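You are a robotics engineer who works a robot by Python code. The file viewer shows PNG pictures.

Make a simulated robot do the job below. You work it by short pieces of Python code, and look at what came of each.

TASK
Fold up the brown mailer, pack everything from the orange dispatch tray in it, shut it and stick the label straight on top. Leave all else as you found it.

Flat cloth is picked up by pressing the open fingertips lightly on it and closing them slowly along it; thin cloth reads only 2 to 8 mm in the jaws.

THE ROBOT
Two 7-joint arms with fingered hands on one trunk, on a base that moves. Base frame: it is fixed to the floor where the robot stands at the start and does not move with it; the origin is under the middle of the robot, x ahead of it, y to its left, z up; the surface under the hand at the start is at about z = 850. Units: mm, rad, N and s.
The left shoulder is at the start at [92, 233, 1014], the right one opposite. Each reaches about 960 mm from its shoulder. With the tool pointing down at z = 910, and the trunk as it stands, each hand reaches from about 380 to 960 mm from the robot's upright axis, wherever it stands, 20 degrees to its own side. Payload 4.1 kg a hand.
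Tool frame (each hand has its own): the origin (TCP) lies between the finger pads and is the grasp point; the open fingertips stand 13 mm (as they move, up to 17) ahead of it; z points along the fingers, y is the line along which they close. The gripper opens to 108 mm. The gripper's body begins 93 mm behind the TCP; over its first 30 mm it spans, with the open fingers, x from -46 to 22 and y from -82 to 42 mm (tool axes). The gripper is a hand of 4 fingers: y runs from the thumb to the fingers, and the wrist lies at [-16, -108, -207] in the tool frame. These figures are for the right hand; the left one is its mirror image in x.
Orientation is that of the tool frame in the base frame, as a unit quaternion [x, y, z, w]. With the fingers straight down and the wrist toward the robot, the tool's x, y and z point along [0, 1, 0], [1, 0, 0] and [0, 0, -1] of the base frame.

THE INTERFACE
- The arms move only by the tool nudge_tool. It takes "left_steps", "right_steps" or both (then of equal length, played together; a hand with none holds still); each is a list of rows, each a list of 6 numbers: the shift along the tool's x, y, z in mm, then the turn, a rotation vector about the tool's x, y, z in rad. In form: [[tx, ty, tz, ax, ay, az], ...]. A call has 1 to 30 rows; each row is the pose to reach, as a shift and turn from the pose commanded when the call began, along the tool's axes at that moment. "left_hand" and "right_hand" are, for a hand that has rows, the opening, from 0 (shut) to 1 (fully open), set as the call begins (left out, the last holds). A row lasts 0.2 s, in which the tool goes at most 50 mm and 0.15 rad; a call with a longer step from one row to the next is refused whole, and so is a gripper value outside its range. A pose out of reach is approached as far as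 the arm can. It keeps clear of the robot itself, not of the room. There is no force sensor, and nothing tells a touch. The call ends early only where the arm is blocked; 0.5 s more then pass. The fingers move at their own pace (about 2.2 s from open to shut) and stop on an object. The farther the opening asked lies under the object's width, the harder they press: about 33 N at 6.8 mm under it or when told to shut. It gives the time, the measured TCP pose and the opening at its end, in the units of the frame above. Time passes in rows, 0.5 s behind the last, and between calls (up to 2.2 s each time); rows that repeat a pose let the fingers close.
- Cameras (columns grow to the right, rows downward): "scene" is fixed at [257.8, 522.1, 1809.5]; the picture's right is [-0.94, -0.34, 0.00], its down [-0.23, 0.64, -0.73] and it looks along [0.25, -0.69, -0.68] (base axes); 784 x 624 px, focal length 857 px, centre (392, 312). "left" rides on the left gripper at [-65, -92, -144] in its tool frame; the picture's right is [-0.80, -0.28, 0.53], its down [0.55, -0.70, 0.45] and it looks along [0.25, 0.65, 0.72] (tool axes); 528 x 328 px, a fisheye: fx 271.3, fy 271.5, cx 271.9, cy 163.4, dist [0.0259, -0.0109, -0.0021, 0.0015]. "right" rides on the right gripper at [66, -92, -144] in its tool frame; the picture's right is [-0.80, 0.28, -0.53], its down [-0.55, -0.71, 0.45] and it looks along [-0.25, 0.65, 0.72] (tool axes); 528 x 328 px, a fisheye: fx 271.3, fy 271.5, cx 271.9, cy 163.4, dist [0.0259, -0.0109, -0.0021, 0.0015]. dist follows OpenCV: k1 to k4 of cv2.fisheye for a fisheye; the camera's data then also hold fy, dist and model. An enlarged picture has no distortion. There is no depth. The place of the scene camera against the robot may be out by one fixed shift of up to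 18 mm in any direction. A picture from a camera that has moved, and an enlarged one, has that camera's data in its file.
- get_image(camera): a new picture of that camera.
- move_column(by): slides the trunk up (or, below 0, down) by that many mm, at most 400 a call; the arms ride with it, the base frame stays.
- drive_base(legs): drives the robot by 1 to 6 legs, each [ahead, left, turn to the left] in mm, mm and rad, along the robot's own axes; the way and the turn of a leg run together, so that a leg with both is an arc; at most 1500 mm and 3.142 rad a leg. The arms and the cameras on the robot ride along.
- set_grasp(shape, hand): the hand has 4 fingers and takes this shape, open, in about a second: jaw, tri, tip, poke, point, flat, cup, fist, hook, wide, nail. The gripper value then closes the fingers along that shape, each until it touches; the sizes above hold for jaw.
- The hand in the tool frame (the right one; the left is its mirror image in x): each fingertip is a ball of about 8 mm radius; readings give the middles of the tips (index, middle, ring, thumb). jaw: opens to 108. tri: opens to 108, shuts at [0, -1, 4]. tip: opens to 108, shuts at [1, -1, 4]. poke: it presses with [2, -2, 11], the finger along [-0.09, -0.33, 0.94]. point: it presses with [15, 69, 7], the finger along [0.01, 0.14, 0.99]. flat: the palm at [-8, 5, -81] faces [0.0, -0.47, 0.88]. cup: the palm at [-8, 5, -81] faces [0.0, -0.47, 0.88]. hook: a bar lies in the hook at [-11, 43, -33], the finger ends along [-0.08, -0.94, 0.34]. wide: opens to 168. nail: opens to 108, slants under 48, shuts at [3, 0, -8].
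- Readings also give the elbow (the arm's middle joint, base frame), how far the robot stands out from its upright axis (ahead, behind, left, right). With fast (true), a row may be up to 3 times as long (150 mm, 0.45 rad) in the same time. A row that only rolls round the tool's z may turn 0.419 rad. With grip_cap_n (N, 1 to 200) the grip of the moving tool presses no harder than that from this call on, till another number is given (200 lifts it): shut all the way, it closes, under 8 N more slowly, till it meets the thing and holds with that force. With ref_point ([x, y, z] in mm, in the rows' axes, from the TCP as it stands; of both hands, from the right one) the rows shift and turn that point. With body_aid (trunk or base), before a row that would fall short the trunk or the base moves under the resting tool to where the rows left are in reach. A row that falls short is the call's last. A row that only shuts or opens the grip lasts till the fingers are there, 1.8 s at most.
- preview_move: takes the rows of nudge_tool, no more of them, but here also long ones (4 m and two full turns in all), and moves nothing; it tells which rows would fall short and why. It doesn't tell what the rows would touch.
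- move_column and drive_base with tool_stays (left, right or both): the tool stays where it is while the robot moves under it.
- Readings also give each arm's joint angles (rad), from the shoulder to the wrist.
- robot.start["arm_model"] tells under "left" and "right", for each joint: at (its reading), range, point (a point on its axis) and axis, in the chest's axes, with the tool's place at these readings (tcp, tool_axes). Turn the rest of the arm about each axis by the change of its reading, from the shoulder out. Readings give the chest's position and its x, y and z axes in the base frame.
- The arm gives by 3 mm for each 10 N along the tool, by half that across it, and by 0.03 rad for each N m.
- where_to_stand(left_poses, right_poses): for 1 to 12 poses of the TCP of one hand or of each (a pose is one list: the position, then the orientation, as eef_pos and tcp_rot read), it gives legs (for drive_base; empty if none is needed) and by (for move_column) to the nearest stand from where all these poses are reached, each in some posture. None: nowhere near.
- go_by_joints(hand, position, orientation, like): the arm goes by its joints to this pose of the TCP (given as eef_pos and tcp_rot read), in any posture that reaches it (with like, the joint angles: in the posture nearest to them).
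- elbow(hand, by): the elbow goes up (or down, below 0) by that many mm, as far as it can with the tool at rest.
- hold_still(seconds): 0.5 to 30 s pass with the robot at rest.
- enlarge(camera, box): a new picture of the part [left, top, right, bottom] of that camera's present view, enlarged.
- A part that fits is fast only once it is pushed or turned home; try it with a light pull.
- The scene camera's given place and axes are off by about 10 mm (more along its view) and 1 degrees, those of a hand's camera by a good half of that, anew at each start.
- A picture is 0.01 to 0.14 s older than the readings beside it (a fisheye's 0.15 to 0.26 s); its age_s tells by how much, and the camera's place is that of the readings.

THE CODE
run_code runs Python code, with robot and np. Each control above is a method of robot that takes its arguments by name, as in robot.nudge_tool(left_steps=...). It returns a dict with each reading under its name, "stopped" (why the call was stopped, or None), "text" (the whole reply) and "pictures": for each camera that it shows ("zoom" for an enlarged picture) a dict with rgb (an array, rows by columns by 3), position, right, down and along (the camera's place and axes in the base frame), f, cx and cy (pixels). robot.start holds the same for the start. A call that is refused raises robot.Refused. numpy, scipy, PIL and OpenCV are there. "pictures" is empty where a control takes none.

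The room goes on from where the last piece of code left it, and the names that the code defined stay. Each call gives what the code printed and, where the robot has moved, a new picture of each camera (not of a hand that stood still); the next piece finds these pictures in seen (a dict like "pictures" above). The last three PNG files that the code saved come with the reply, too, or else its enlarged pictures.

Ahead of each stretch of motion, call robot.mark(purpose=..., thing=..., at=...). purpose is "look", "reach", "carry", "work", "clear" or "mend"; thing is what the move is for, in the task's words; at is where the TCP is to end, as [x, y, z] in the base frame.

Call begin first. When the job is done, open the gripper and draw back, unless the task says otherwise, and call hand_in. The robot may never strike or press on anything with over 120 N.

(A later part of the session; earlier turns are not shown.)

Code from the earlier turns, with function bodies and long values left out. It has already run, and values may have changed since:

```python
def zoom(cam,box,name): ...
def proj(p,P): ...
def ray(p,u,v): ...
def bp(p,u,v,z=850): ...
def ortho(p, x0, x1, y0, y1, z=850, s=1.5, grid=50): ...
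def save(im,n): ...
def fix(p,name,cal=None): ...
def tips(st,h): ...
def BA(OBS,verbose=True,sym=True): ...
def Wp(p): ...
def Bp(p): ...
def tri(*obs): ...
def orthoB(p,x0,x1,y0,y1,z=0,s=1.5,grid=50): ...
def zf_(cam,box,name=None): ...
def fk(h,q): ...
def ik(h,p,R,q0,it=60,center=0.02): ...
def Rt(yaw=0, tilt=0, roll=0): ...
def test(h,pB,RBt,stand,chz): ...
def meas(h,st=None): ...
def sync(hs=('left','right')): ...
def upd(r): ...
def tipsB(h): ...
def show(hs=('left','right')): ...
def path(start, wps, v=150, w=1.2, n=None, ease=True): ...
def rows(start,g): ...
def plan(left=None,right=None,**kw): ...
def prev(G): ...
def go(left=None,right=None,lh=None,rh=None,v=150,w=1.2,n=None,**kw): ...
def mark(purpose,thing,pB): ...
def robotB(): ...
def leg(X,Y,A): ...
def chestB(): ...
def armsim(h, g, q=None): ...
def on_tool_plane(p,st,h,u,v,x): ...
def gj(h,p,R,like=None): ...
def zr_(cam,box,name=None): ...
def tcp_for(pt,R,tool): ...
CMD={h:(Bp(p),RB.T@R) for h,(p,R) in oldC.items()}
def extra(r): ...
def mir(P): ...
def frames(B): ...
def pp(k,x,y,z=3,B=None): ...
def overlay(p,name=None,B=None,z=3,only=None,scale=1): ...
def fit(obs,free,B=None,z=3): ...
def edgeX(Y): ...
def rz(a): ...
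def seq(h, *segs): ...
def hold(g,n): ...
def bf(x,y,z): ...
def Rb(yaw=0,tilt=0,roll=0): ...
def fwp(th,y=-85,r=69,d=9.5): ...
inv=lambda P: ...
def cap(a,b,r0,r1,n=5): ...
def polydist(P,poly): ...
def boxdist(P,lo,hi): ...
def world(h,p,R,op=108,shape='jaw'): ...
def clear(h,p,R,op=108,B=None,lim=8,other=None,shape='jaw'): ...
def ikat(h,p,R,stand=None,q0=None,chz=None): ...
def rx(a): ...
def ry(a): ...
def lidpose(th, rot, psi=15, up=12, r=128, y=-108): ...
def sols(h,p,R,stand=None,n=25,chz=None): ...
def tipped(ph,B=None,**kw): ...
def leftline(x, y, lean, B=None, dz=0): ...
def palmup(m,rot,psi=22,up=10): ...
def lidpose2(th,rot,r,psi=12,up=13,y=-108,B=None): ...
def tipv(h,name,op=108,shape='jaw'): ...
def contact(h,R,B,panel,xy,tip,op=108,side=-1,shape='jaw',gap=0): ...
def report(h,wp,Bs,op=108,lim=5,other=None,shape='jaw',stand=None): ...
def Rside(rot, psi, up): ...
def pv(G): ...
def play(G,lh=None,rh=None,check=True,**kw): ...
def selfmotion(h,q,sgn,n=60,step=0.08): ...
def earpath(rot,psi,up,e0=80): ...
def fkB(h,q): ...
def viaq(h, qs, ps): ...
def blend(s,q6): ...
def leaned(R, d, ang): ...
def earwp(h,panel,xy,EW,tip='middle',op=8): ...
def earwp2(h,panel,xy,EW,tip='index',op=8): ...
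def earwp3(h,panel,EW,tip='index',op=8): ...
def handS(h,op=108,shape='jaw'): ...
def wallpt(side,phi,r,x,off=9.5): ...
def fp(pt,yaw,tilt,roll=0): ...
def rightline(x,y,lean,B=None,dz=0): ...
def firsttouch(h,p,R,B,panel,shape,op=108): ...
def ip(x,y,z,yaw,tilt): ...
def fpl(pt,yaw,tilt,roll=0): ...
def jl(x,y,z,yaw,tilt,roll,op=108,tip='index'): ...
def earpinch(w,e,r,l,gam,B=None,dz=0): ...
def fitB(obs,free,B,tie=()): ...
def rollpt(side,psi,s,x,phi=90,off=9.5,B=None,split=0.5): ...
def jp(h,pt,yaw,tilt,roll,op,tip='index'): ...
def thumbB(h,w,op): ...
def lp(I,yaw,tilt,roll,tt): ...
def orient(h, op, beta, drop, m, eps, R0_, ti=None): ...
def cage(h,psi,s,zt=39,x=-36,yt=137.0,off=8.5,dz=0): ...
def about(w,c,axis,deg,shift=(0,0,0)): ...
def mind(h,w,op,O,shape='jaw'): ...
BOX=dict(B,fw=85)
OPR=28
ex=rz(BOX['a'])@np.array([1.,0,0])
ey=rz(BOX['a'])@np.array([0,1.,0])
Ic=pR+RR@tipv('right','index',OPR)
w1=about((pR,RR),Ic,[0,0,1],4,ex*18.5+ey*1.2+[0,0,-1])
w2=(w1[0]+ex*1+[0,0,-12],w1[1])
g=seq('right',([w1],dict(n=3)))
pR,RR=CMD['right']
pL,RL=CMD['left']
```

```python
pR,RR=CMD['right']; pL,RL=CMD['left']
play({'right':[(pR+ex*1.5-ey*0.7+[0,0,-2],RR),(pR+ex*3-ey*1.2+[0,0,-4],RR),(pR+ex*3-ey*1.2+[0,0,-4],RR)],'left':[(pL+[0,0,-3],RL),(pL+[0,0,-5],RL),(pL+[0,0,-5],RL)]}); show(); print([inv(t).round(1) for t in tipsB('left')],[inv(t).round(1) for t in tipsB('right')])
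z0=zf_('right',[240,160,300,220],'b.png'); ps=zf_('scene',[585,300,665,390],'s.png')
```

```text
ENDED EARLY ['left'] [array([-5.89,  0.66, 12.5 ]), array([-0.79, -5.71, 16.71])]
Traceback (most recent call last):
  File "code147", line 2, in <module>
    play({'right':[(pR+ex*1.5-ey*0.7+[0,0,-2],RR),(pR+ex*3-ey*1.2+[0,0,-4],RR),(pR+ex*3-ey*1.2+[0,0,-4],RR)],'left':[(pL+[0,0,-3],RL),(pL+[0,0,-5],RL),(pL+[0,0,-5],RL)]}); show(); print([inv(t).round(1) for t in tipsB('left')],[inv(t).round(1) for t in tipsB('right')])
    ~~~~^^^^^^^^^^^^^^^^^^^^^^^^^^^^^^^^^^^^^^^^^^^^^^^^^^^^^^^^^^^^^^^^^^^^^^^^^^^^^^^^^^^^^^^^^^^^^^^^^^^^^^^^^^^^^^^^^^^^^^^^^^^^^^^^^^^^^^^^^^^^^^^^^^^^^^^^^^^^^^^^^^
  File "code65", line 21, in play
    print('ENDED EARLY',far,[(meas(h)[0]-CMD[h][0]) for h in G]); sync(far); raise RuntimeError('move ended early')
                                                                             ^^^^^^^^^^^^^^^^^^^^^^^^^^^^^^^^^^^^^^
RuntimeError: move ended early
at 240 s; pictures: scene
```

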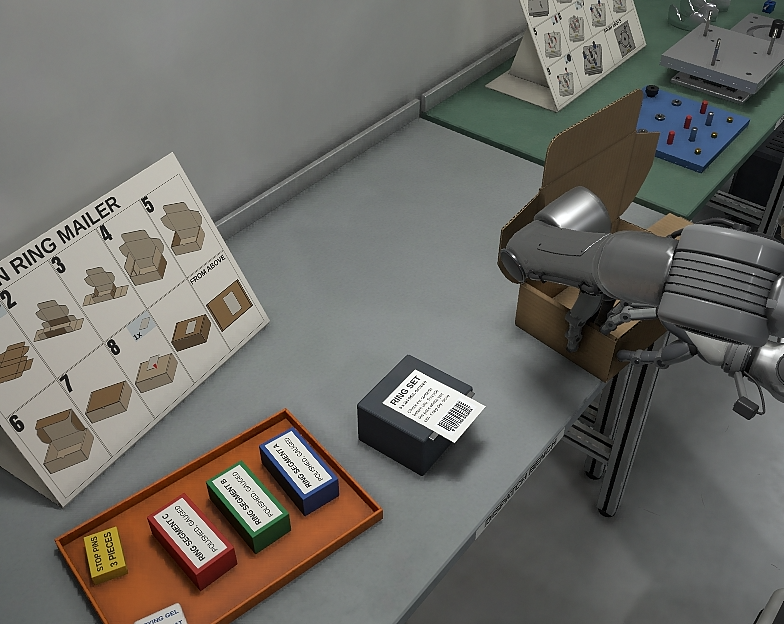

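```python
CMD['left']=(pL+[0,0,-5],RL); show(); print([inv(t).round(1) for t in tipsB('left')],[inv(t).round(1) for t in tipsB('right')])
z0=zf_('right',[240,160,300,220],'b.png'); ps=zf_('scene',[585,300,665,390],'s.png')
```

```text
left t 240.4 tcp [-158.65  140.96   34.9 ] dev [-0.79 -5.71 16.71] rotdev [-0.65  0.22  0.21] open 16.5 
   q [ 1.62  0.79 -2.03  1.2  -0.73  0.93  1.77] elbow [-366.  364.  407.] 
   tips [[-168.4, 132.4, 30.5], [-150.9, 127.0, 31.2], [-133.6, 124.3, 31.7], [-158.3, 150.0, 36.5]] 
   tool tips [[-8.1, 11.0, 0.8], [10.1, 12.9, -0.6], [27.6, 12.4, -1.0], [-1.3, -9.0, 1.5]]
right t 240.4 tcp [-220.71  138.28   73.3 ] dev [-5.89  0.66 12.5 ] rotdev [ 0.68 -1.42  0.34] open 28.3 
   q [ 1.46  0.15 -2.    1.74 -0.07 -1.82  2.46] elbow [-370. -183.  276.] 
   tips [[-201.7, 146.4, 91.4], [-203.2, 126.6, 86.3], [-204.9, 109.2, 85.2], [-233.4, 140.1, 53.7]] 
   tool tips [[10.3, 25.1, 4.5], [-10.0, 22.3, 3.5], [-27.2, 22.3, 0.2], [-1.1, -23.2, 2.8]]
[array([-30.8, 116.1,  30.5]), array([-12.6, 113.7,  31.2]), array([  4.9, 113.8,  31.7]), array([-23.8, 135.1,  36.5])] [array([-65.9, 124.4,  91.4]), array([-64.2, 104.7,  86.3]), array([-63. ,  87.2,  85.2]), array([-96.1, 113. ,  53.7])]
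at 240 s; pictures: b.png, s.png
```

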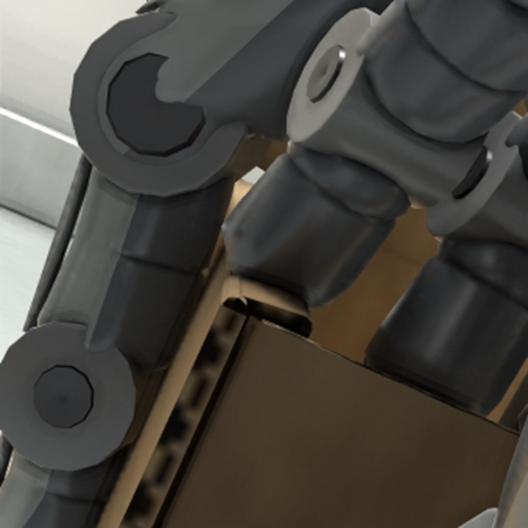

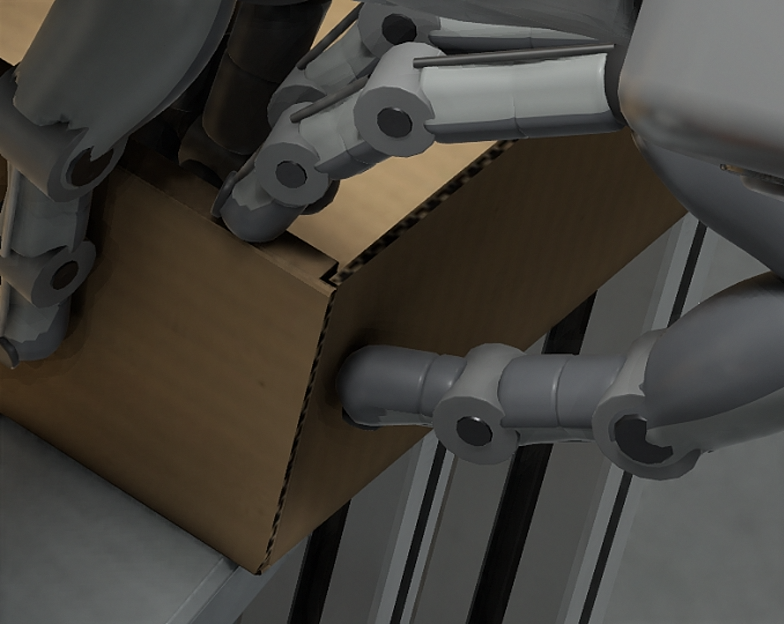

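```python
BOX.update(sL=88,iL=92,fw=89,bw=90,eBR=80,eFR=62,oR=5)
OPE=76
def earpair(y,z=58,tl=0):
    R=Rb(-8.7,tl,0); m=(tipv('right','index',OPE)+tipv('right','thumb',OPE))/2; return tcp_for(bf(0,y,z),R,m),R
pR,RR=CMD['right']; pm=meas('right')[0]; pL,RL=CMD['left']
W_=[(pm-ex*14+[0,0,22],RR),jp('right',bf(-85,60,140),12,38,6,50),jp('right',bf(-30,-50,140),8,18,0,OPE),earpair(-160,118,4)]
gr=[(pm,RR)]; gr+=path(gr[0],W_,v=200); gl=[(pL-ey*1.5+[0,0,4],RL),(pL-ey*3+[0,0,8.5],RL)]
OL=world('left',*meas('left'),10)
for i,((p,R),s) in enumerate(zip(gr,armsim('right',gr))): op=min(OPE,28+10*(i+2)); print(i,inv(p).round(),s[0].round(1),round(s[1]),mind('right',(p,R),op,OL),clear('right',p,R,op,lim=6) if i>0 else '')
print(pv({'left':gl+[gl[-1]]*(len(gr)-2),'right':gr}))
```

```text
0 [-83. 113.  73.] [ 1.4  0.2 -1.9  1.7 -0.1 -1.8  2.3] 0 (6, 'ringtip', 'index') 
1 [-91. 114.  86.] [ 1.3  0.2 -1.8  1.7 -0.2 -1.8  2.2] 0 (12, 'ringtip', 'palm') []
2 [-106.  101.  107.] [ 1.3  0.2 -1.7  1.9 -0.2 -1.8  2.1] 0 (18, 'ringtip', 'palm') []
3 [-112.   56.  121.] [ 1.2  0.3 -1.6  2.  -0.2 -1.8  1.9] 0 (27, 'indextip', 'palm') []
4 [-104.   18.  126.] [ 1.2  0.4 -1.5  2.1 -0.1 -1.8  1.8] 0 (37, 'indextip', 'palm') []
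5 [-91. -20. 128.] [ 1.1  0.5 -1.4  2.2  0.1 -1.8  1.7] 0 (62, 'indextip', 'palm') []
6 [-76. -58. 130.] [ 1.1  0.6 -1.3  2.2  0.3 -1.8  1.7] 0 (94, 'indextip', 'palm') []
7 [-58. -92. 129.] [ 1.1  0.7 -1.3  2.2  0.4 -1.8  1.7] 0 (131, 'indextip', 'palm') []
8 [ -35. -124.  127.] [ 1.2  0.8 -1.2  2.2  0.5 -1.7  1.7] 0 (166, 'indextip', 'ring') []
9 [ -10. -152.  123.] [ 1.2  0.8 -1.2  2.1  0.6 -1.7  1.7] 0 (163, 'cam', 'wrist') []
10 [  -1. -162.  121.] [ 1.2  0.8 -1.3  2.1  0.7 -1.7  1.7] 0 (163, 'cam', 'wrist') []
(True, 'every row is in reach')
at 240 s; pictures: scene
```

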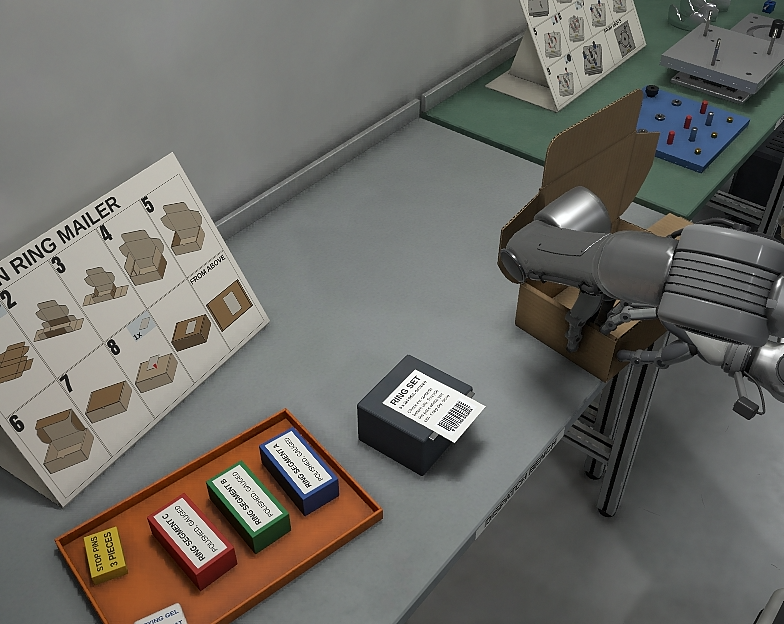

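```python
mark('reach','brown mailer: right ears',gr[-1][0])
play({'left':gl,'right':gr}); show(); sync(['right'])
z0=zf_('right',[0,0,160,160],'a.png'); z4=zf_('left',[130,0,420,240]); overlay(z4,'b.png',only=['base','fw','bw','eFR','eBR','oR','iR']); z5=zf_('right',[60,30,460,328]); overlay(z5,'c.png',only=['base','fw','bw','eFR','eBR','oR','iR'])
```

```text
left t 243.1 tcp [-158.43  140.61   35.3 ] dev [-0.08 -3.1   8.61] rotdev [-0.33  0.58  0.28] open 15.9 
   q [ 1.63  0.8  -2.03  1.23 -0.74  0.92  1.78] elbow [-368.  365.  412.] 
   tips [[-169.4, 131.1, 30.1], [-150.8, 128.1, 29.5], [-133.4, 124.0, 31.8], [-158.1, 149.7, 36.9]] 
   tool tips [[-9.1, 12.4, 1.2], [9.7, 12.3, 1.7], [27.6, 12.4, -1.0], [-1.3, -9.0, 1.5]]
right t 243.1 tcp [-184.79 -148.06  122.5 ] dev [-0.45 -1.05  1.51] rotdev [ 0.5   0.16 -0.17] open 30.0 
   q [ 1.56  0.92 -1.68  2.14  0.82 -1.41  2.  ] elbow [-419. -437.  410.] 
   tips [[-161.6, -148.1, 120.0], [-166.6, -164.6, 120.4], [-172.2, -180.9, 123.5], [-206.9, -141.8, 118.2]] 
   tool tips [[7.2, 21.8, 4.0], [-10.0, 22.3, 3.5], [-27.2, 22.3, 0.2], [-1.1, -23.2, 2.8]]
at 243 s; pictures: scene, right, a.png, b.png, c.png
```

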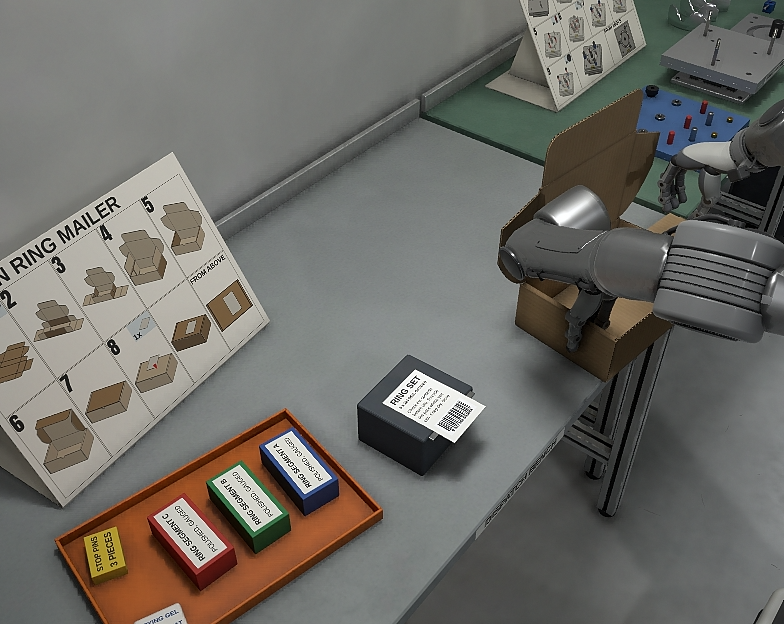

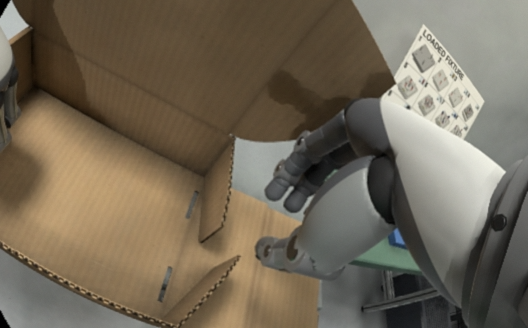

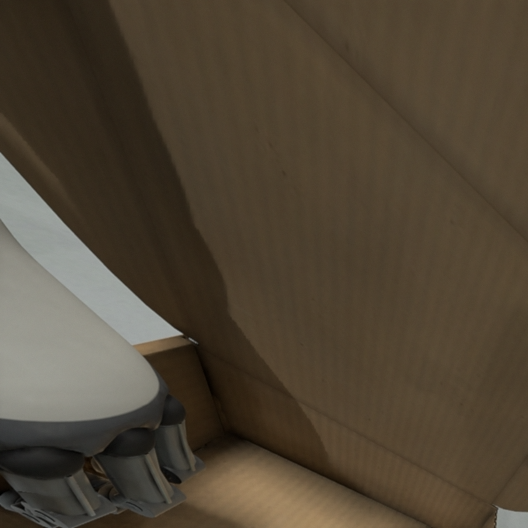

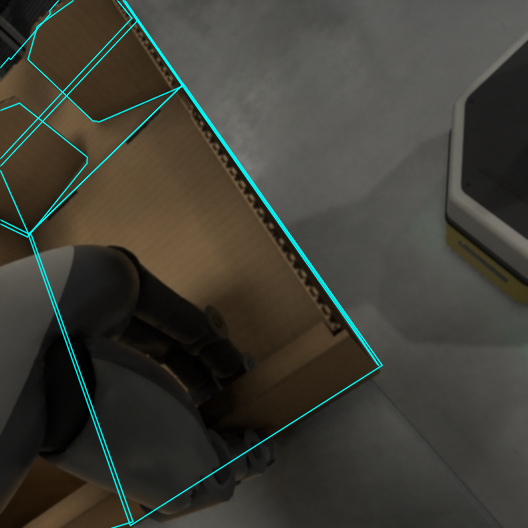

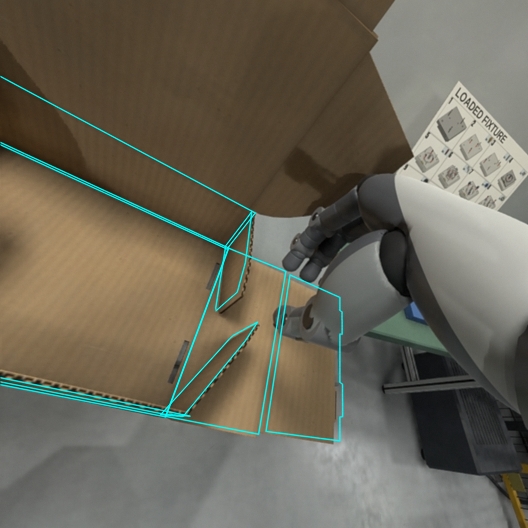

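```python
g1=path(CMD['right'],[earpair(-168,85,2),earpair(-166,56)],n=4); g2=path(g1[-1],[earpair(-86,54)],v=85)
print([clear('right',*w,OPE,lim=4) for w in g1[1:]],mind('right',g2[-1],OPE,OL))
mark('work','brown mailer: fold the right ears in',g2[-1][0])
play({'right':g1+g2},rh=OPE/108); show(['right']); print([inv(t).round(1) for t in tipsB('right')])
B=dict(BOX,eFR=138,eBR=138,oR=25,fw=90)
z0=zf_('right',[0,20,200,220],'a.png'); z4=zf_('left',[100,0,320,180]); overlay(z4,'b.png',B,only=['base','fw','bw','eFR','eBR','oR','iR']); z5=zf_('right',[100,60,460,328]); overlay(z5,'c.png',B,only=['base','fw','bw','eFR','eBR','oR','iR'])
```

```text
[[], [], []] (91, 'cam', 'palm')
right t 245.4 tcp [-172.13  -74.14   55.9 ] dev [-0.16 -0.05 -1.1 ] rotdev [-0.41 -0.08  0.43] open 76.2 
   q [ 1.53  0.69 -1.71  1.95  0.85 -1.39  2.03] elbow [-383. -369.  367.] 
   tips [[-126.7, -78.5, 51.3], [-131.7, -98.4, 52.8], [-136.4, -114.9, 55.5], [-216.3, -63.6, 52.8]] 
   tool tips [[9.7, 44.6, 4.7], [-10.8, 45.9, 3.3], [-27.9, 46.4, 0.7], [-3.4, -45.3, 3.0]]
[array([ 45.1, -85.1,  51.3]), array([  43.4, -105.5,   52.8]), array([  41.4, -122.5,   55.5]), array([-45.8, -85.1,  52.8])]
at 245 s; pictures: scene, right, a.png, b.png, c.png
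```

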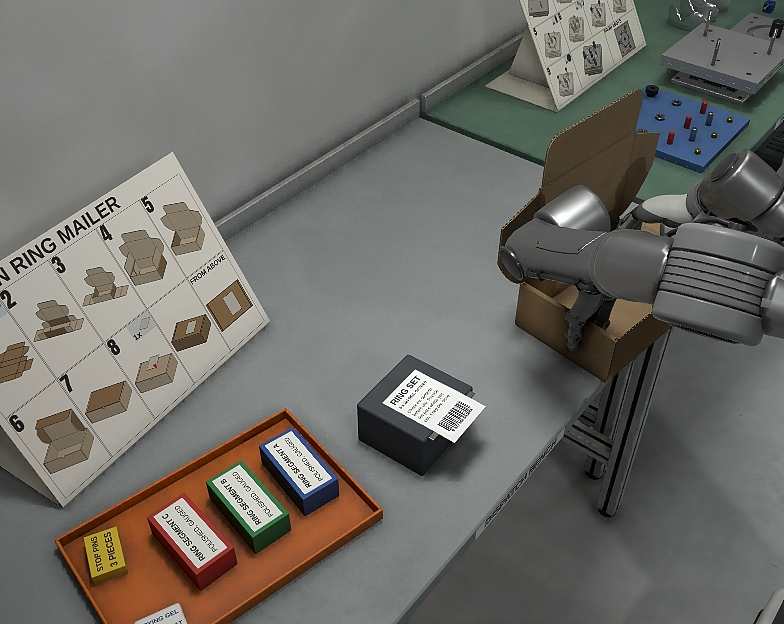

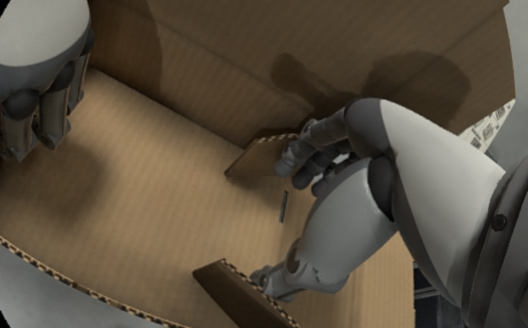

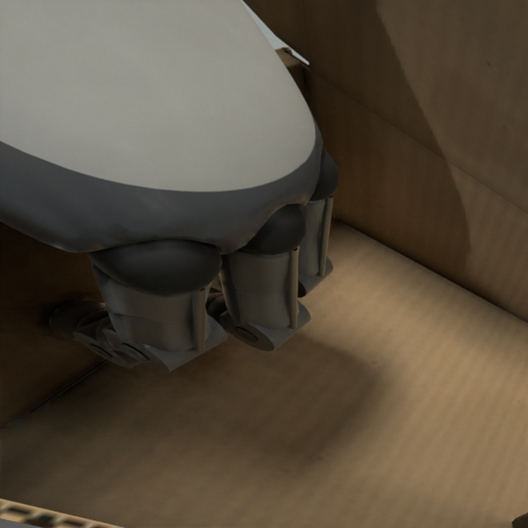

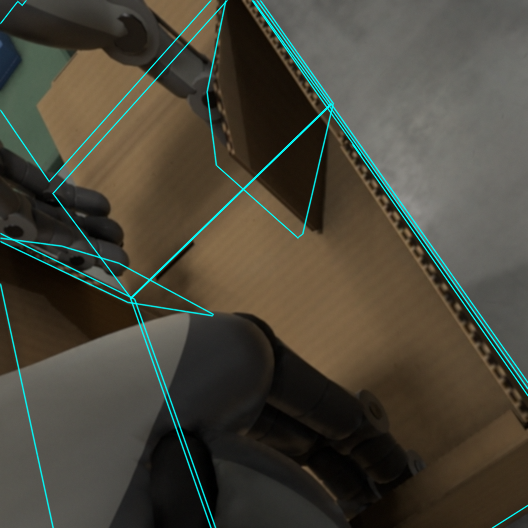

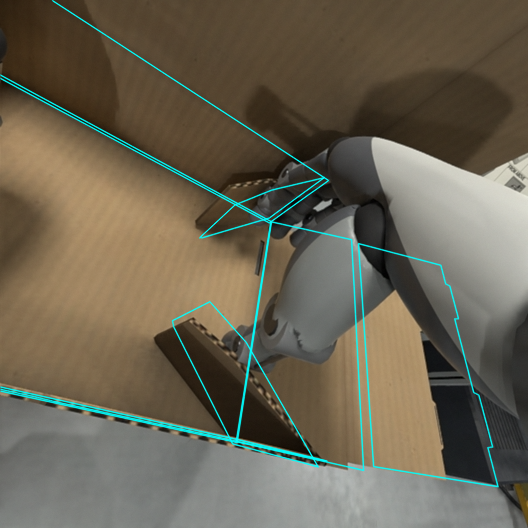

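```python
OPE=108
def earpair(y,z=58,tl=0):
    R=Rb(-7.5,tl,0); m=(tipv('right','index',OPE)+tipv('right','thumb',OPE))/2; return tcp_for(bf(0,y,z),R,m),R
w=earpair(-82,54); print(clear('right',*w,108,dict(BOX,eFR=160,eBR=160,oR=10),4))
play({'right':path(CMD['right'],[w],n=3)},rh=1.0); show(['right']); print([inv(t).round(1) for t in tipsB('right')])
B=dict(BOX,eFR=160,eBR=160,oR=10,fw=90)
z5=zf_('right',[100,60,460,328]); overlay(z5,'c.png',B,only=['base','fw','bw','eFR','eBR','oR','iR']); z4=zf_('left',[100,0,320,180]); overlay(z4,'b.png',B,only=['base','fw','bw','eFR','eBR','oR','iR'])
OPW=66
def jr(x,y,z,yaw,tilt,roll,op=OPW): return jp('right',bf(x,y,z),yaw,tilt,roll,op)
W0=[earpair(-150,58),jr(-10,-250,72,5,8,18,80),jr(-45,-318,50,15,15,35),jr(-45,-308,16,20,18,42)]
W1=[jr(-45,-284,14,20,18,42),jr(-45,-269,56,25,20,36),jr(-44,-239,102,35,22,24),jr(-42,-200,128,48,23,14),jr(-40,-160,139,62,24,6)]
g0=path(CMD['right'],W0,v=170); g1=path(g0[-1],W1,v=80)
B10=dict(BOX,eFR=86,eBR=86,oR=10,fw=90)
for i,((p,R),s) in enumerate(zip(g0+g1,armsim('right',g0+g1))): print(i,inv(p).round(),s[0].round(1),round(s[1]),[c for c in clear('right',p,R,OPW,B10,9) if i<len(g0) or c.split('/')[1][:2] not in('iR','oR','sR')])
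print(pv({'right':g0+g1}))
```

```text
['index/eBR 3', 'indextip/eBR 1', 'middle/eBR 4', 'thumb/eFR 4', 'thumbtip/eFR 2']
right t 246.5 tcp [-170.96  -68.53   54.7 ] dev [-0.04  0.49 -2.3 ] rotdev [-0.32 -0.   -0.1 ] open 100.0 
   q [ 1.53  0.68 -1.7   1.94  0.85 -1.38  2.02] elbow [-380. -365.  370.] 
   tips [[-107.2, -79.1, 52.5], [-116.1, -96.8, 50.9], [-119.8, -112.9, 55.6], [-237.5, -56.1, 56.1]] 
   tool tips [[8.6, 64.1, 2.3], [-10.9, 60.7, 4.0], [-27.4, 61.9, -0.6], [-7.7, -67.2, -1.5]]
[array([ 64.4, -82.5,  52.5]), array([  58.5, -101.4,   50.9]), array([  57.5, -117.9,   55.6]), array([-67.9, -81.2,  56.1])]
0 [  1. -96.  58.] [ 1.5  0.7 -1.7  2.   0.8 -1.4  2. ] 0 ['middle/eBR 4', 'middletip/eBR 7', 'ring/eBR -7', 'ringtip/eBR -8']
1 [   2. -130.   60.] [ 1.5  0.8 -1.7  2.   0.8 -1.4  2. ] 0 ['index/eBR -9', 'indextip/eBR -8', 'middletip/eBR 9', 'thumb/eFR -9', 'thumbtip/eFR -8']
2 [  -3. -165.   62.] [ 1.4  0.9 -1.6  2.1  0.7 -1.3  1.9] 0 []
3 [ -19. -199.   64.] [ 1.3  1.1 -1.6  2.2  0.6 -1.2  1.9] 0 []
4 [ -40. -232.   66.] [ 1.2  1.2 -1.6  2.3  0.4 -1.1  1.9] 0 []
5 [ -58. -264.   67.] [ 1.   1.4 -1.5  2.3  0.3 -0.9  1.9] 0 []
6 [ -72. -303.   60.] [ 0.8  1.5 -1.4  2.3  0.  -0.6  2.1] 0 []
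7 [ -82. -330.   44.] [ 0.4  1.5 -1.1  2.1 -0.2 -0.3  2.2] 0 []
8 [ -83. -328.   18.] [ 0.2  1.4 -0.8  2.  -0.3 -0.1  2.2] 0 ['indextip/iR 4']
9 [ -82. -322.    4.] [ 0.2  1.3 -0.8  2.  -0.3 -0.   2.2] 0 ['index/iR 7', 'indextip/iR 8']
10 [ -82. -315.    2.] [ 0.2  1.3 -0.8  2.  -0.2 -0.1  2.1] 0 []
11 [ -82. -300.    2.] [ 0.2  1.3 -0.8  2.  -0.2 -0.1  2.1] 0 ['ring/table 8']
12 [ -81. -293.   10.] [ 0.2  1.3 -0.9  2.  -0.2 -0.1  2. ] 0 []
13 [ -81. -290.   31.] [ 0.3  1.3 -0.9  2.1 -0.1 -0.2  2. ] 0 []
14 [ -79. -284.   49.] [ 0.4  1.4 -1.   2.1 -0.1 -0.2  1.9] 0 []
15 [ -78. -278.   65.] [ 0.5  1.4 -1.   2.1 -0.  -0.2  1.9] 0 []
16 [ -75. -269.   80.] [ 0.6  1.4 -1.1  2.2 -0.  -0.2  1.8] 0 []
17 [ -72. -260.   93.] [ 0.7  1.5 -1.2  2.2  0.  -0.2  1.7] 0 []
18 [ -68. -247.  105.] [ 0.9  1.5 -1.4  2.2  0.1 -0.2  1.6] 0 []
19 [ -64. -233.  114.] [ 1.   1.4 -1.5  2.2  0.1 -0.1  1.6] 0 []
20 [ -58. -218.  120.] [ 1.1  1.4 -1.6  2.1  0.1 -0.1  1.5] 0 []
21 [ -53. -203.  124.] [ 1.2  1.4 -1.7  2.1  0.1  0.   1.4] 0 []
22 [ -51. -198.  125.] [ 1.3  1.4 -1.7  2.1  0.1  0.   1.4] 0 []
(True, 'every row is in reach')
at 249 s; pictures: scene, right, c.png, b.png
```

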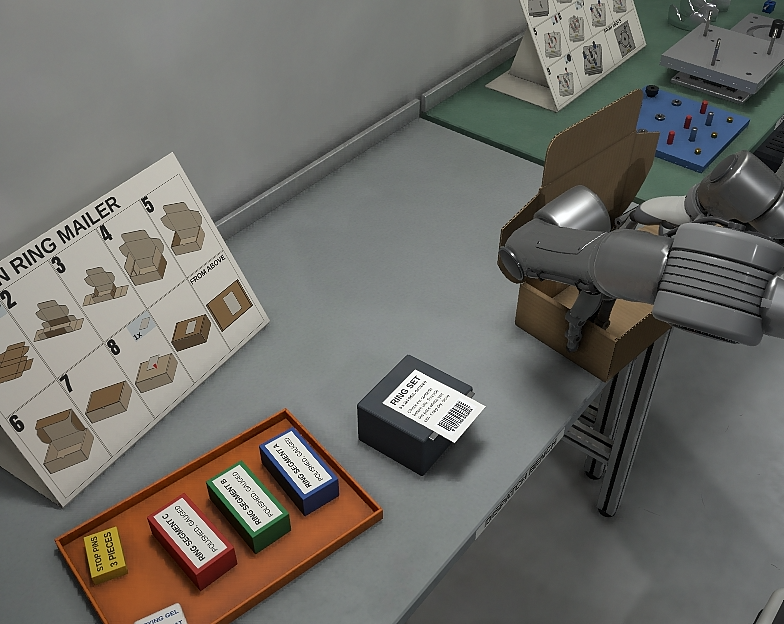

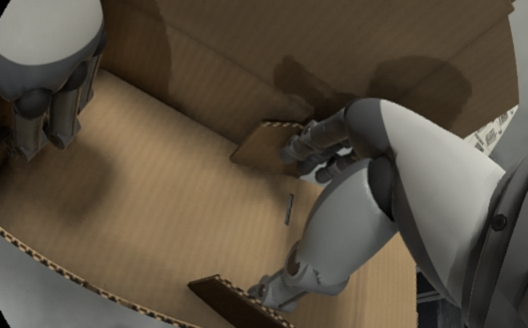

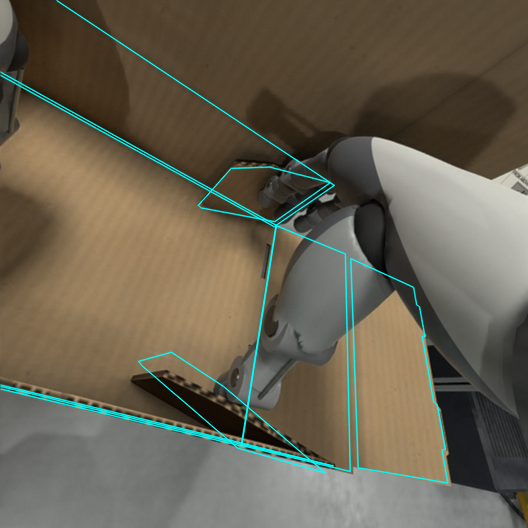

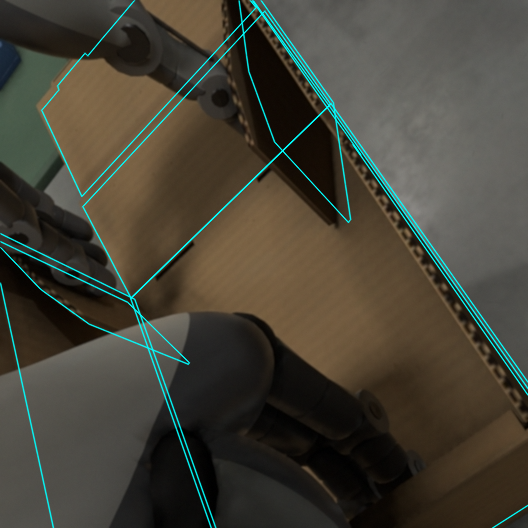

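```python
W0=[earpair(-150,58),jr(-10,-250,72,5,8,18,80),jr(-45,-322,52,15,15,35),jr(-45,-316,16,20,18,42)]
g0=path(CMD['right'],W0,v=160)
mark('reach','brown mailer: right side wall',g0[-1][0]); play({'right':g0},rh=OPW/108); show(['right']); sync(['right']); print([inv(t).round(1) for t in tipsB('right')])
z5=zf_('right',[60,20,420,328]); overlay(z5,'c.png',B10,only=['base','fw','bw','eFR','eBR','oR','iR','dR']); z4=zf_('left',[100,0,320,180]); overlay(z4,'b.png',B10,only=['base','fw','bw','eFR','eBR','oR','iR'])
```

```text
right t 252.7 tcp [-289.85 -298.8     2.9 ] dev [ 2.4   0.78 -0.65] rotdev [-0.52 -0.15  0.02] open 65.5 
   q [ 0.16  1.29 -0.74  1.88 -0.67  0.06  2.56] elbow [-715. -605.  210.] 
   tips [[-251.6, -291.0, 15.6], [-247.9, -304.0, 2.6], [-245.3, -320.4, -6.1], [-327.7, -298.1, -11.8]] 
   tool tips [[8.9, 39.9, 3.5], [-9.8, 40.9, 4.6], [-28.0, 41.8, 0.3], [-4.0, -40.2, 3.8]]
[array([ -43.2, -315.2,   15.6]), array([ -37.4, -327.4,    2.6]), array([ -32.1, -343.1,   -6.1]), array([-117.1, -334.7,  -11.8])]
at 253 s; pictures: scene, right, c.png, b.png
```

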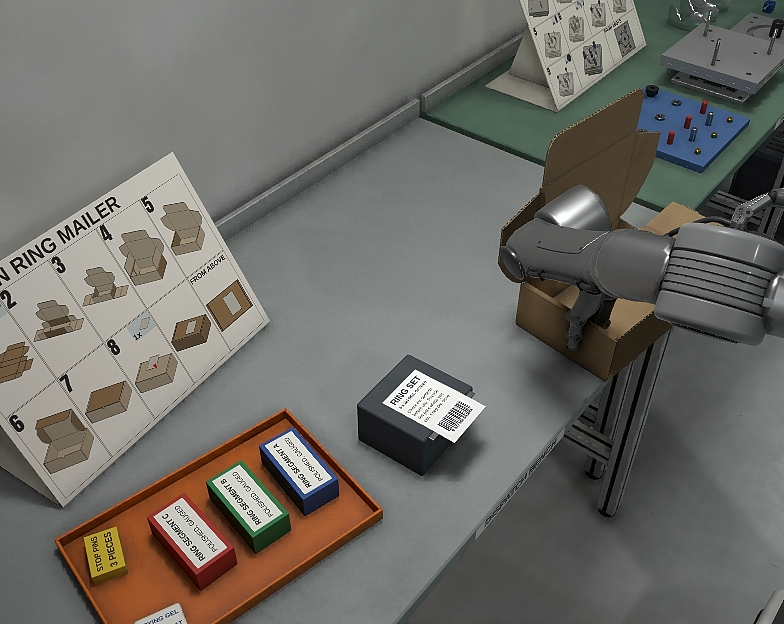

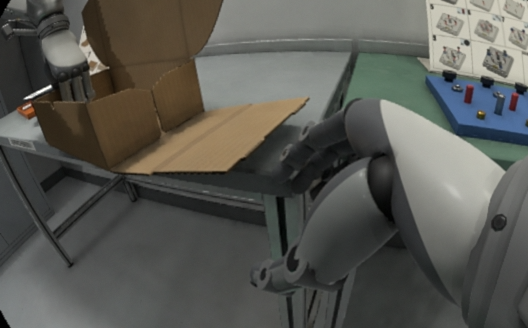

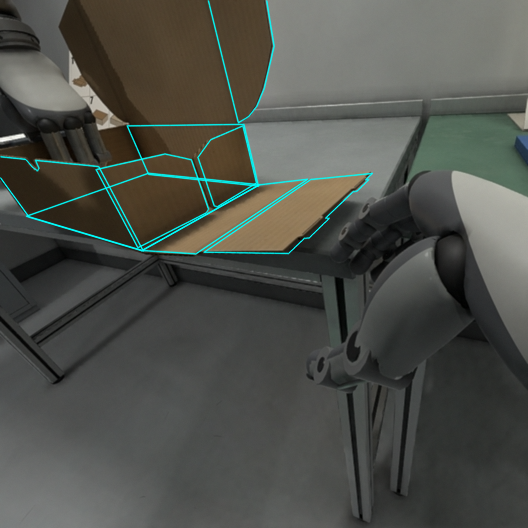

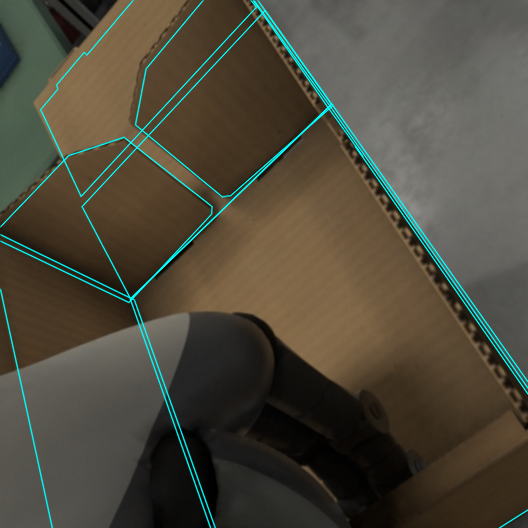

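```python
W1=[jr(-52,-282,16,20,18,42),jr(-50,-268,56,25,20,36),jr(-46,-239,102,35,22,24),jr(-43,-200,128,48,23,14),jr(-41,-178,135,56,24,9)]
g1=path(CMD['right'],W1,v=85)
print([round(-220+0.036*m[1]-m[0]-8,1) for m in [p+R@tipv('right','ring',OPW) for p,R in g1[:5]]])
mark('work','brown mailer: right side wall up, inner wall over',g1[-1][0]); play({'right':g1}); show(); print([inv(t).round(1) for t in tipsB('right')])
B=dict(BOX,eFR=88,eBR=88,oR=72,sR=3,iR=3,fw=90)
z5=zf_('right',[60,0,400,300]); overlay(z5,'c.png',B,only=['base','fw','bw','eFR','eBR','oR','iR','dR']); z4=zf_('left',[40,0,300,180]); overlay(z4,'b.png',B,only=['base','fw','bw','eFR','eBR','oR','iR','dR']); ps=zf_('scene',[590,110,760,280],'s.png')
```

```text
[np.float64(8.8), np.float64(11.5), np.float64(11.8), np.float64(8.8), np.float64(4.9)]
left t 255.6 tcp [-158.14  140.7    34.3 ] dev [ 0.21 -3.01  7.61] rotdev [-0.43  0.38  0.02] open 16.0 
   q [ 1.64  0.8  -2.03  1.23 -0.73  0.93  1.78] elbow [-371.  367.  410.] 
   tips [[-169.3, 131.9, 28.1], [-150.6, 128.1, 28.5], [-132.3, 124.3, 31.1], [-157.8, 149.8, 35.9]] 
   tool tips [[-9.4, 12.1, 2.3], [9.7, 12.3, 1.7], [28.4, 11.9, -1.0], [-1.3, -9.0, 1.5]]
right t 255.6 tcp [-249.53 -190.16  122.9 ] dev [-1.23 -1.51  1.89] rotdev [0.13 0.32 0.04] open 65.4 
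   q [ 1.16  1.4  -1.52  1.97 -0.63  0.1   2.24] elbow [-572. -581.  366.] 
   tips [[-227.3, -158.8, 136.7], [-214.1, -169.7, 133.5], [-201.1, -183.2, 134.8], [-274.1, -216.6, 103.2]] 
   tool tips [[7.6, 40.0, 3.8], [-9.8, 40.9, 4.6], [-28.0, 41.8, 0.3], [-3.5, -40.8, 3.1]]
[array([ -41. , -180.8,  136.7]), array([ -26.1, -189.4,  133.5]), array([ -11.2, -200.6,  134.8]), array([ -77.6, -245.5,  103.2])]
at 256 s; pictures: scene, right, c.png, b.png, s.png
```

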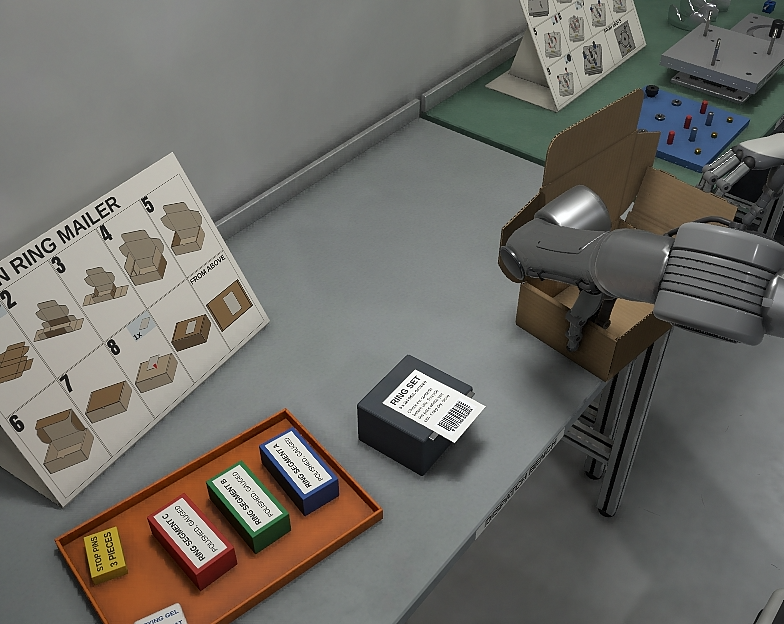

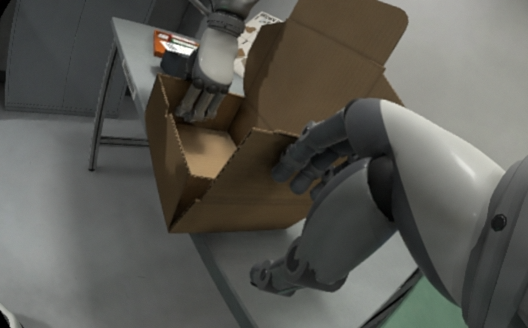

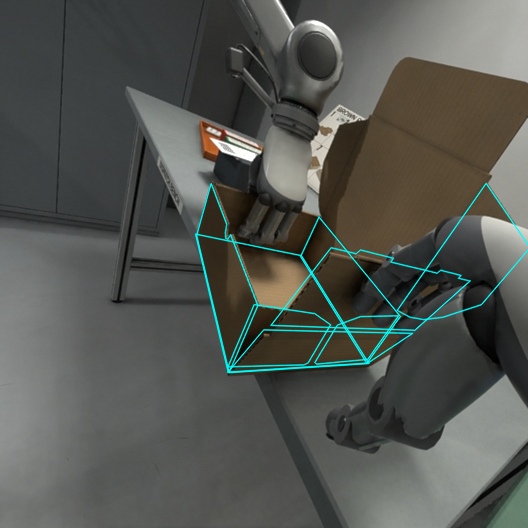

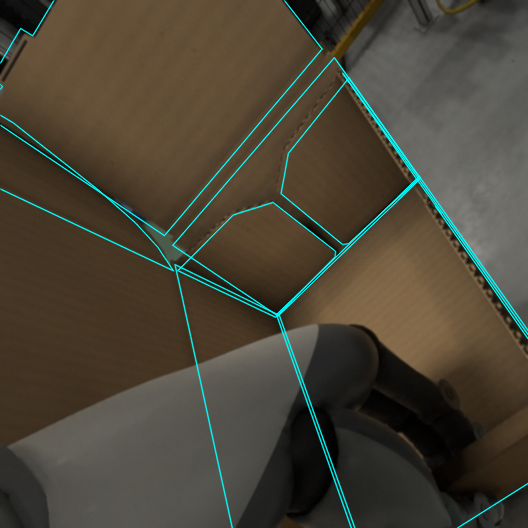

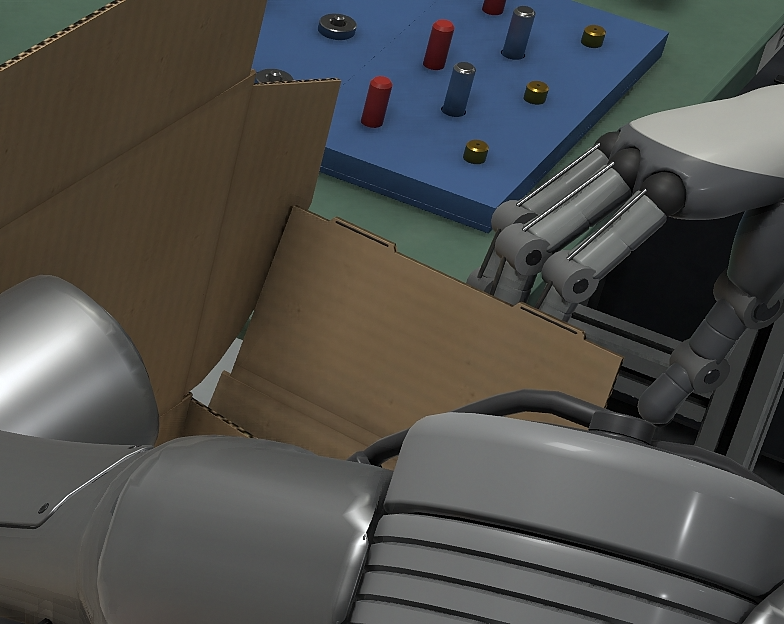

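```python
W2=[jr(-40,-150,139,66,24,5),jr(-39,-124,138,75,24,2)]
for psi,yw,s in((46,83,52),(62,88,52),(80,90,53),(98,90,54),(116,90,55)):
    I=inv(rollpt(-1,psi,s,-37,off=8.5)[0]); W2.append(jr(*I,yw,24,0)); print(psi,I.round(),thumbB('right',W2[-1],OPW).round())
g=path(CMD['right'],W2,v=70); OL=world('left',*meas('left'),10); print(len(g),mind('right',g[-1],OPW,OL),clear('right',*g[-1],OPW,dict(BOX,oR=90,sR=58,iR=58,eFR=90,eBR=90),6))
play({'right':g}); show(); print([inv(t).round(1) for t in tipsB('right')])
B=dict(BOX,eFR=90,eBR=90,oR=90,sR=58,iR=58,fw=90)
z5=zf_('right',[100,20,400,320]); overlay(z5,'c.png',B,only=['base','fw','bw','oR','iR']); z4=zf_('left',[80,0,320,200]); overlay(z4,'b.png',B,only=['base','fw','bw','oR','iR'])
```

```text
46 [-37. -93. 133.] [ -33. -169.  102.]
62 [-37. -82. 122.] [ -27. -157.   91.]
80 [-37. -72. 107.] [ -24. -147.   76.]
98 [-37. -68.  90.] [ -24. -142.   59.]
116 [-37. -68.  72.] [ -24. -143.   41.]
12 (114, 'middle', 'middle') ['index/iR 5', 'indextip/iR -1', 'middletip/iR -1', 'ringtip/iR 2']
left t 258.5 tcp [-158.05  140.73   34.3 ] dev [ 0.3  -2.98  7.61] rotdev [-0.43  0.38  0.02] open 16.0 
   q [ 1.64  0.8  -2.03  1.23 -0.73  0.93  1.78] elbow [-369.  366.  412.] 
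   tips [[-169.2, 131.9, 28.1], [-150.5, 128.2, 28.5], [-132.8, 122.7, 30.4], [-157.7, 149.8, 35.9]] 
   tool tips [[-9.4, 12.1, 2.3], [9.7, 12.3, 1.7], [28.1, 13.7, -0.9], [-1.3, -9.0, 1.5]]
right t 258.5 tcp [-203.77  -88.51   59.9 ] dev [-1.42 -0.48  0.9 ] rotdev [ 0.21 -0.07  0.1 ] open 66.7 
   q [ 1.06  0.95 -1.32  1.5  -0.61  0.64  1.72] elbow [-469. -493.  258.] 
   tips [[-205.3, -48.5, 72.8], [-187.3, -50.4, 72.4], [-169.9, -55.3, 76.8], [-206.2, -124.5, 40.3]] 
   tool tips [[8.0, 41.1, 4.3], [-10.0, 41.9, 5.1], [-28.0, 41.8, 0.3], [-3.5, -40.8, 3.1]]
[array([-37.4, -68.4,  72.8]), array([-19.4, -67.3,  72.4]), array([ -1.4, -69.3,  76.8]), array([ -25.8, -143.6,   40.3])]
at 259 s; pictures: scene, right, c.png, b.png
```

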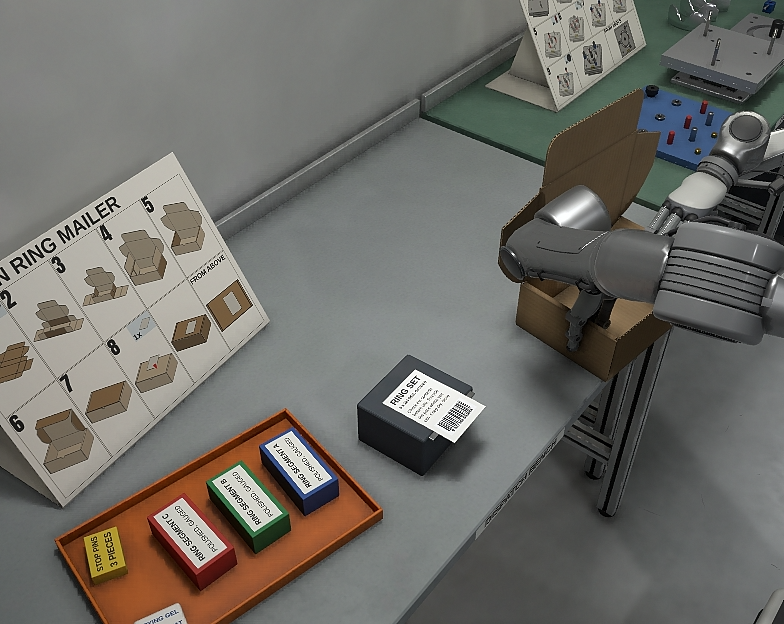

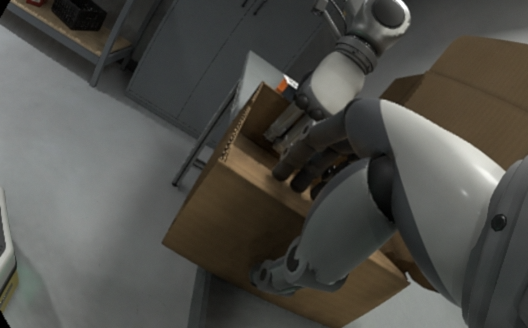

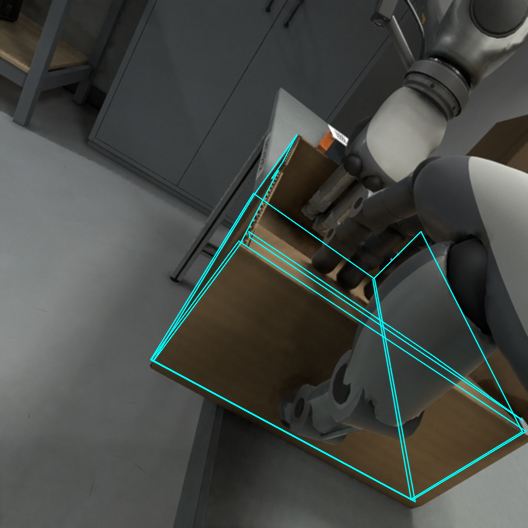

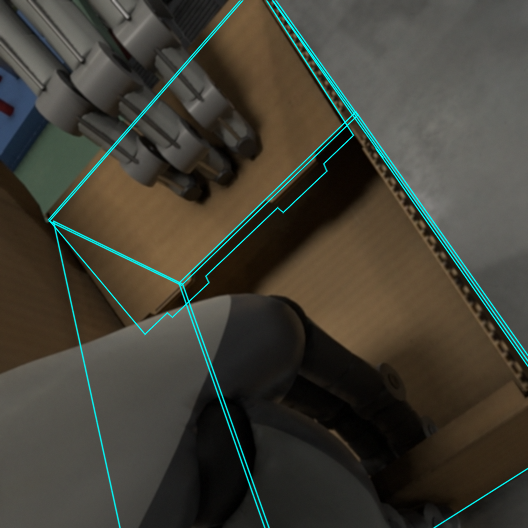

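```python
BOX['y']-=1.5; BOX['x']-=0.25
W_=[cage('right',127,57,yt=138)[0],cage('right',138,59,zt=37,yt=138)[0],cage('right',150,61,zt=35,yt=138)[0]]; op=cage('right',150,61,zt=35,yt=138)[1]; print(op)
play({'right':path(CMD['right'],W_,n=7)},rh=(op-3)/108,grip_cap_n=18); show(); print([inv(t).round(1) for t in tipsB('right')])
z5=zf_('right',[130,100,330,300],'c.png'); z4=zf_('left',[100,0,300,180],'b.png')
```

```text
40.49980945429685
left t 260.4 tcp [-158.05  140.73   34.2 ] dev [ 0.3  -2.98  7.51] rotdev [-0.43  0.38  0.02] open 16.0 
   q [ 1.64  0.8  -2.03  1.23 -0.73  0.93  1.78] elbow [-369.  365.  408.] 
   tips [[-169.2, 131.9, 28.0], [-150.5, 128.2, 28.4], [-133.1, 122.9, 30.3], [-157.7, 149.8, 35.8]] 
   tool tips [[-9.4, 12.1, 2.3], [9.7, 12.3, 1.7], [27.7, 13.6, -0.8], [-1.3, -9.0, 1.5]]
right t 260.4 tcp [-202.92  -94.53   42.  ] dev [-0.68 -1.07  2.12] rotdev [0.17 0.24 0.01] open 43.1 
   q [ 1.36  0.91 -1.63  1.46 -0.82  0.66  2.06] elbow [-426. -452.  338.] 
   tips [[-207.0, -64.1, 40.0], [-187.8, -65.4, 41.6], [-170.9, -68.0, 44.0], [-205.4, -119.1, 37.9]] 
   tool tips [[9.0, 29.1, 4.1], [-10.1, 31.1, 2.6], [-27.2, 31.5, 0.1], [-1.6, -24.9, 2.3]]
[array([-36.5, -82.6,  40. ]), array([-17.4, -80.7,  41.6]), array([ -0.3, -80.5,  44. ]), array([ -25.9, -136.6,   37.9])]
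at 260 s; pictures: scene, right, c.png, b.png
```

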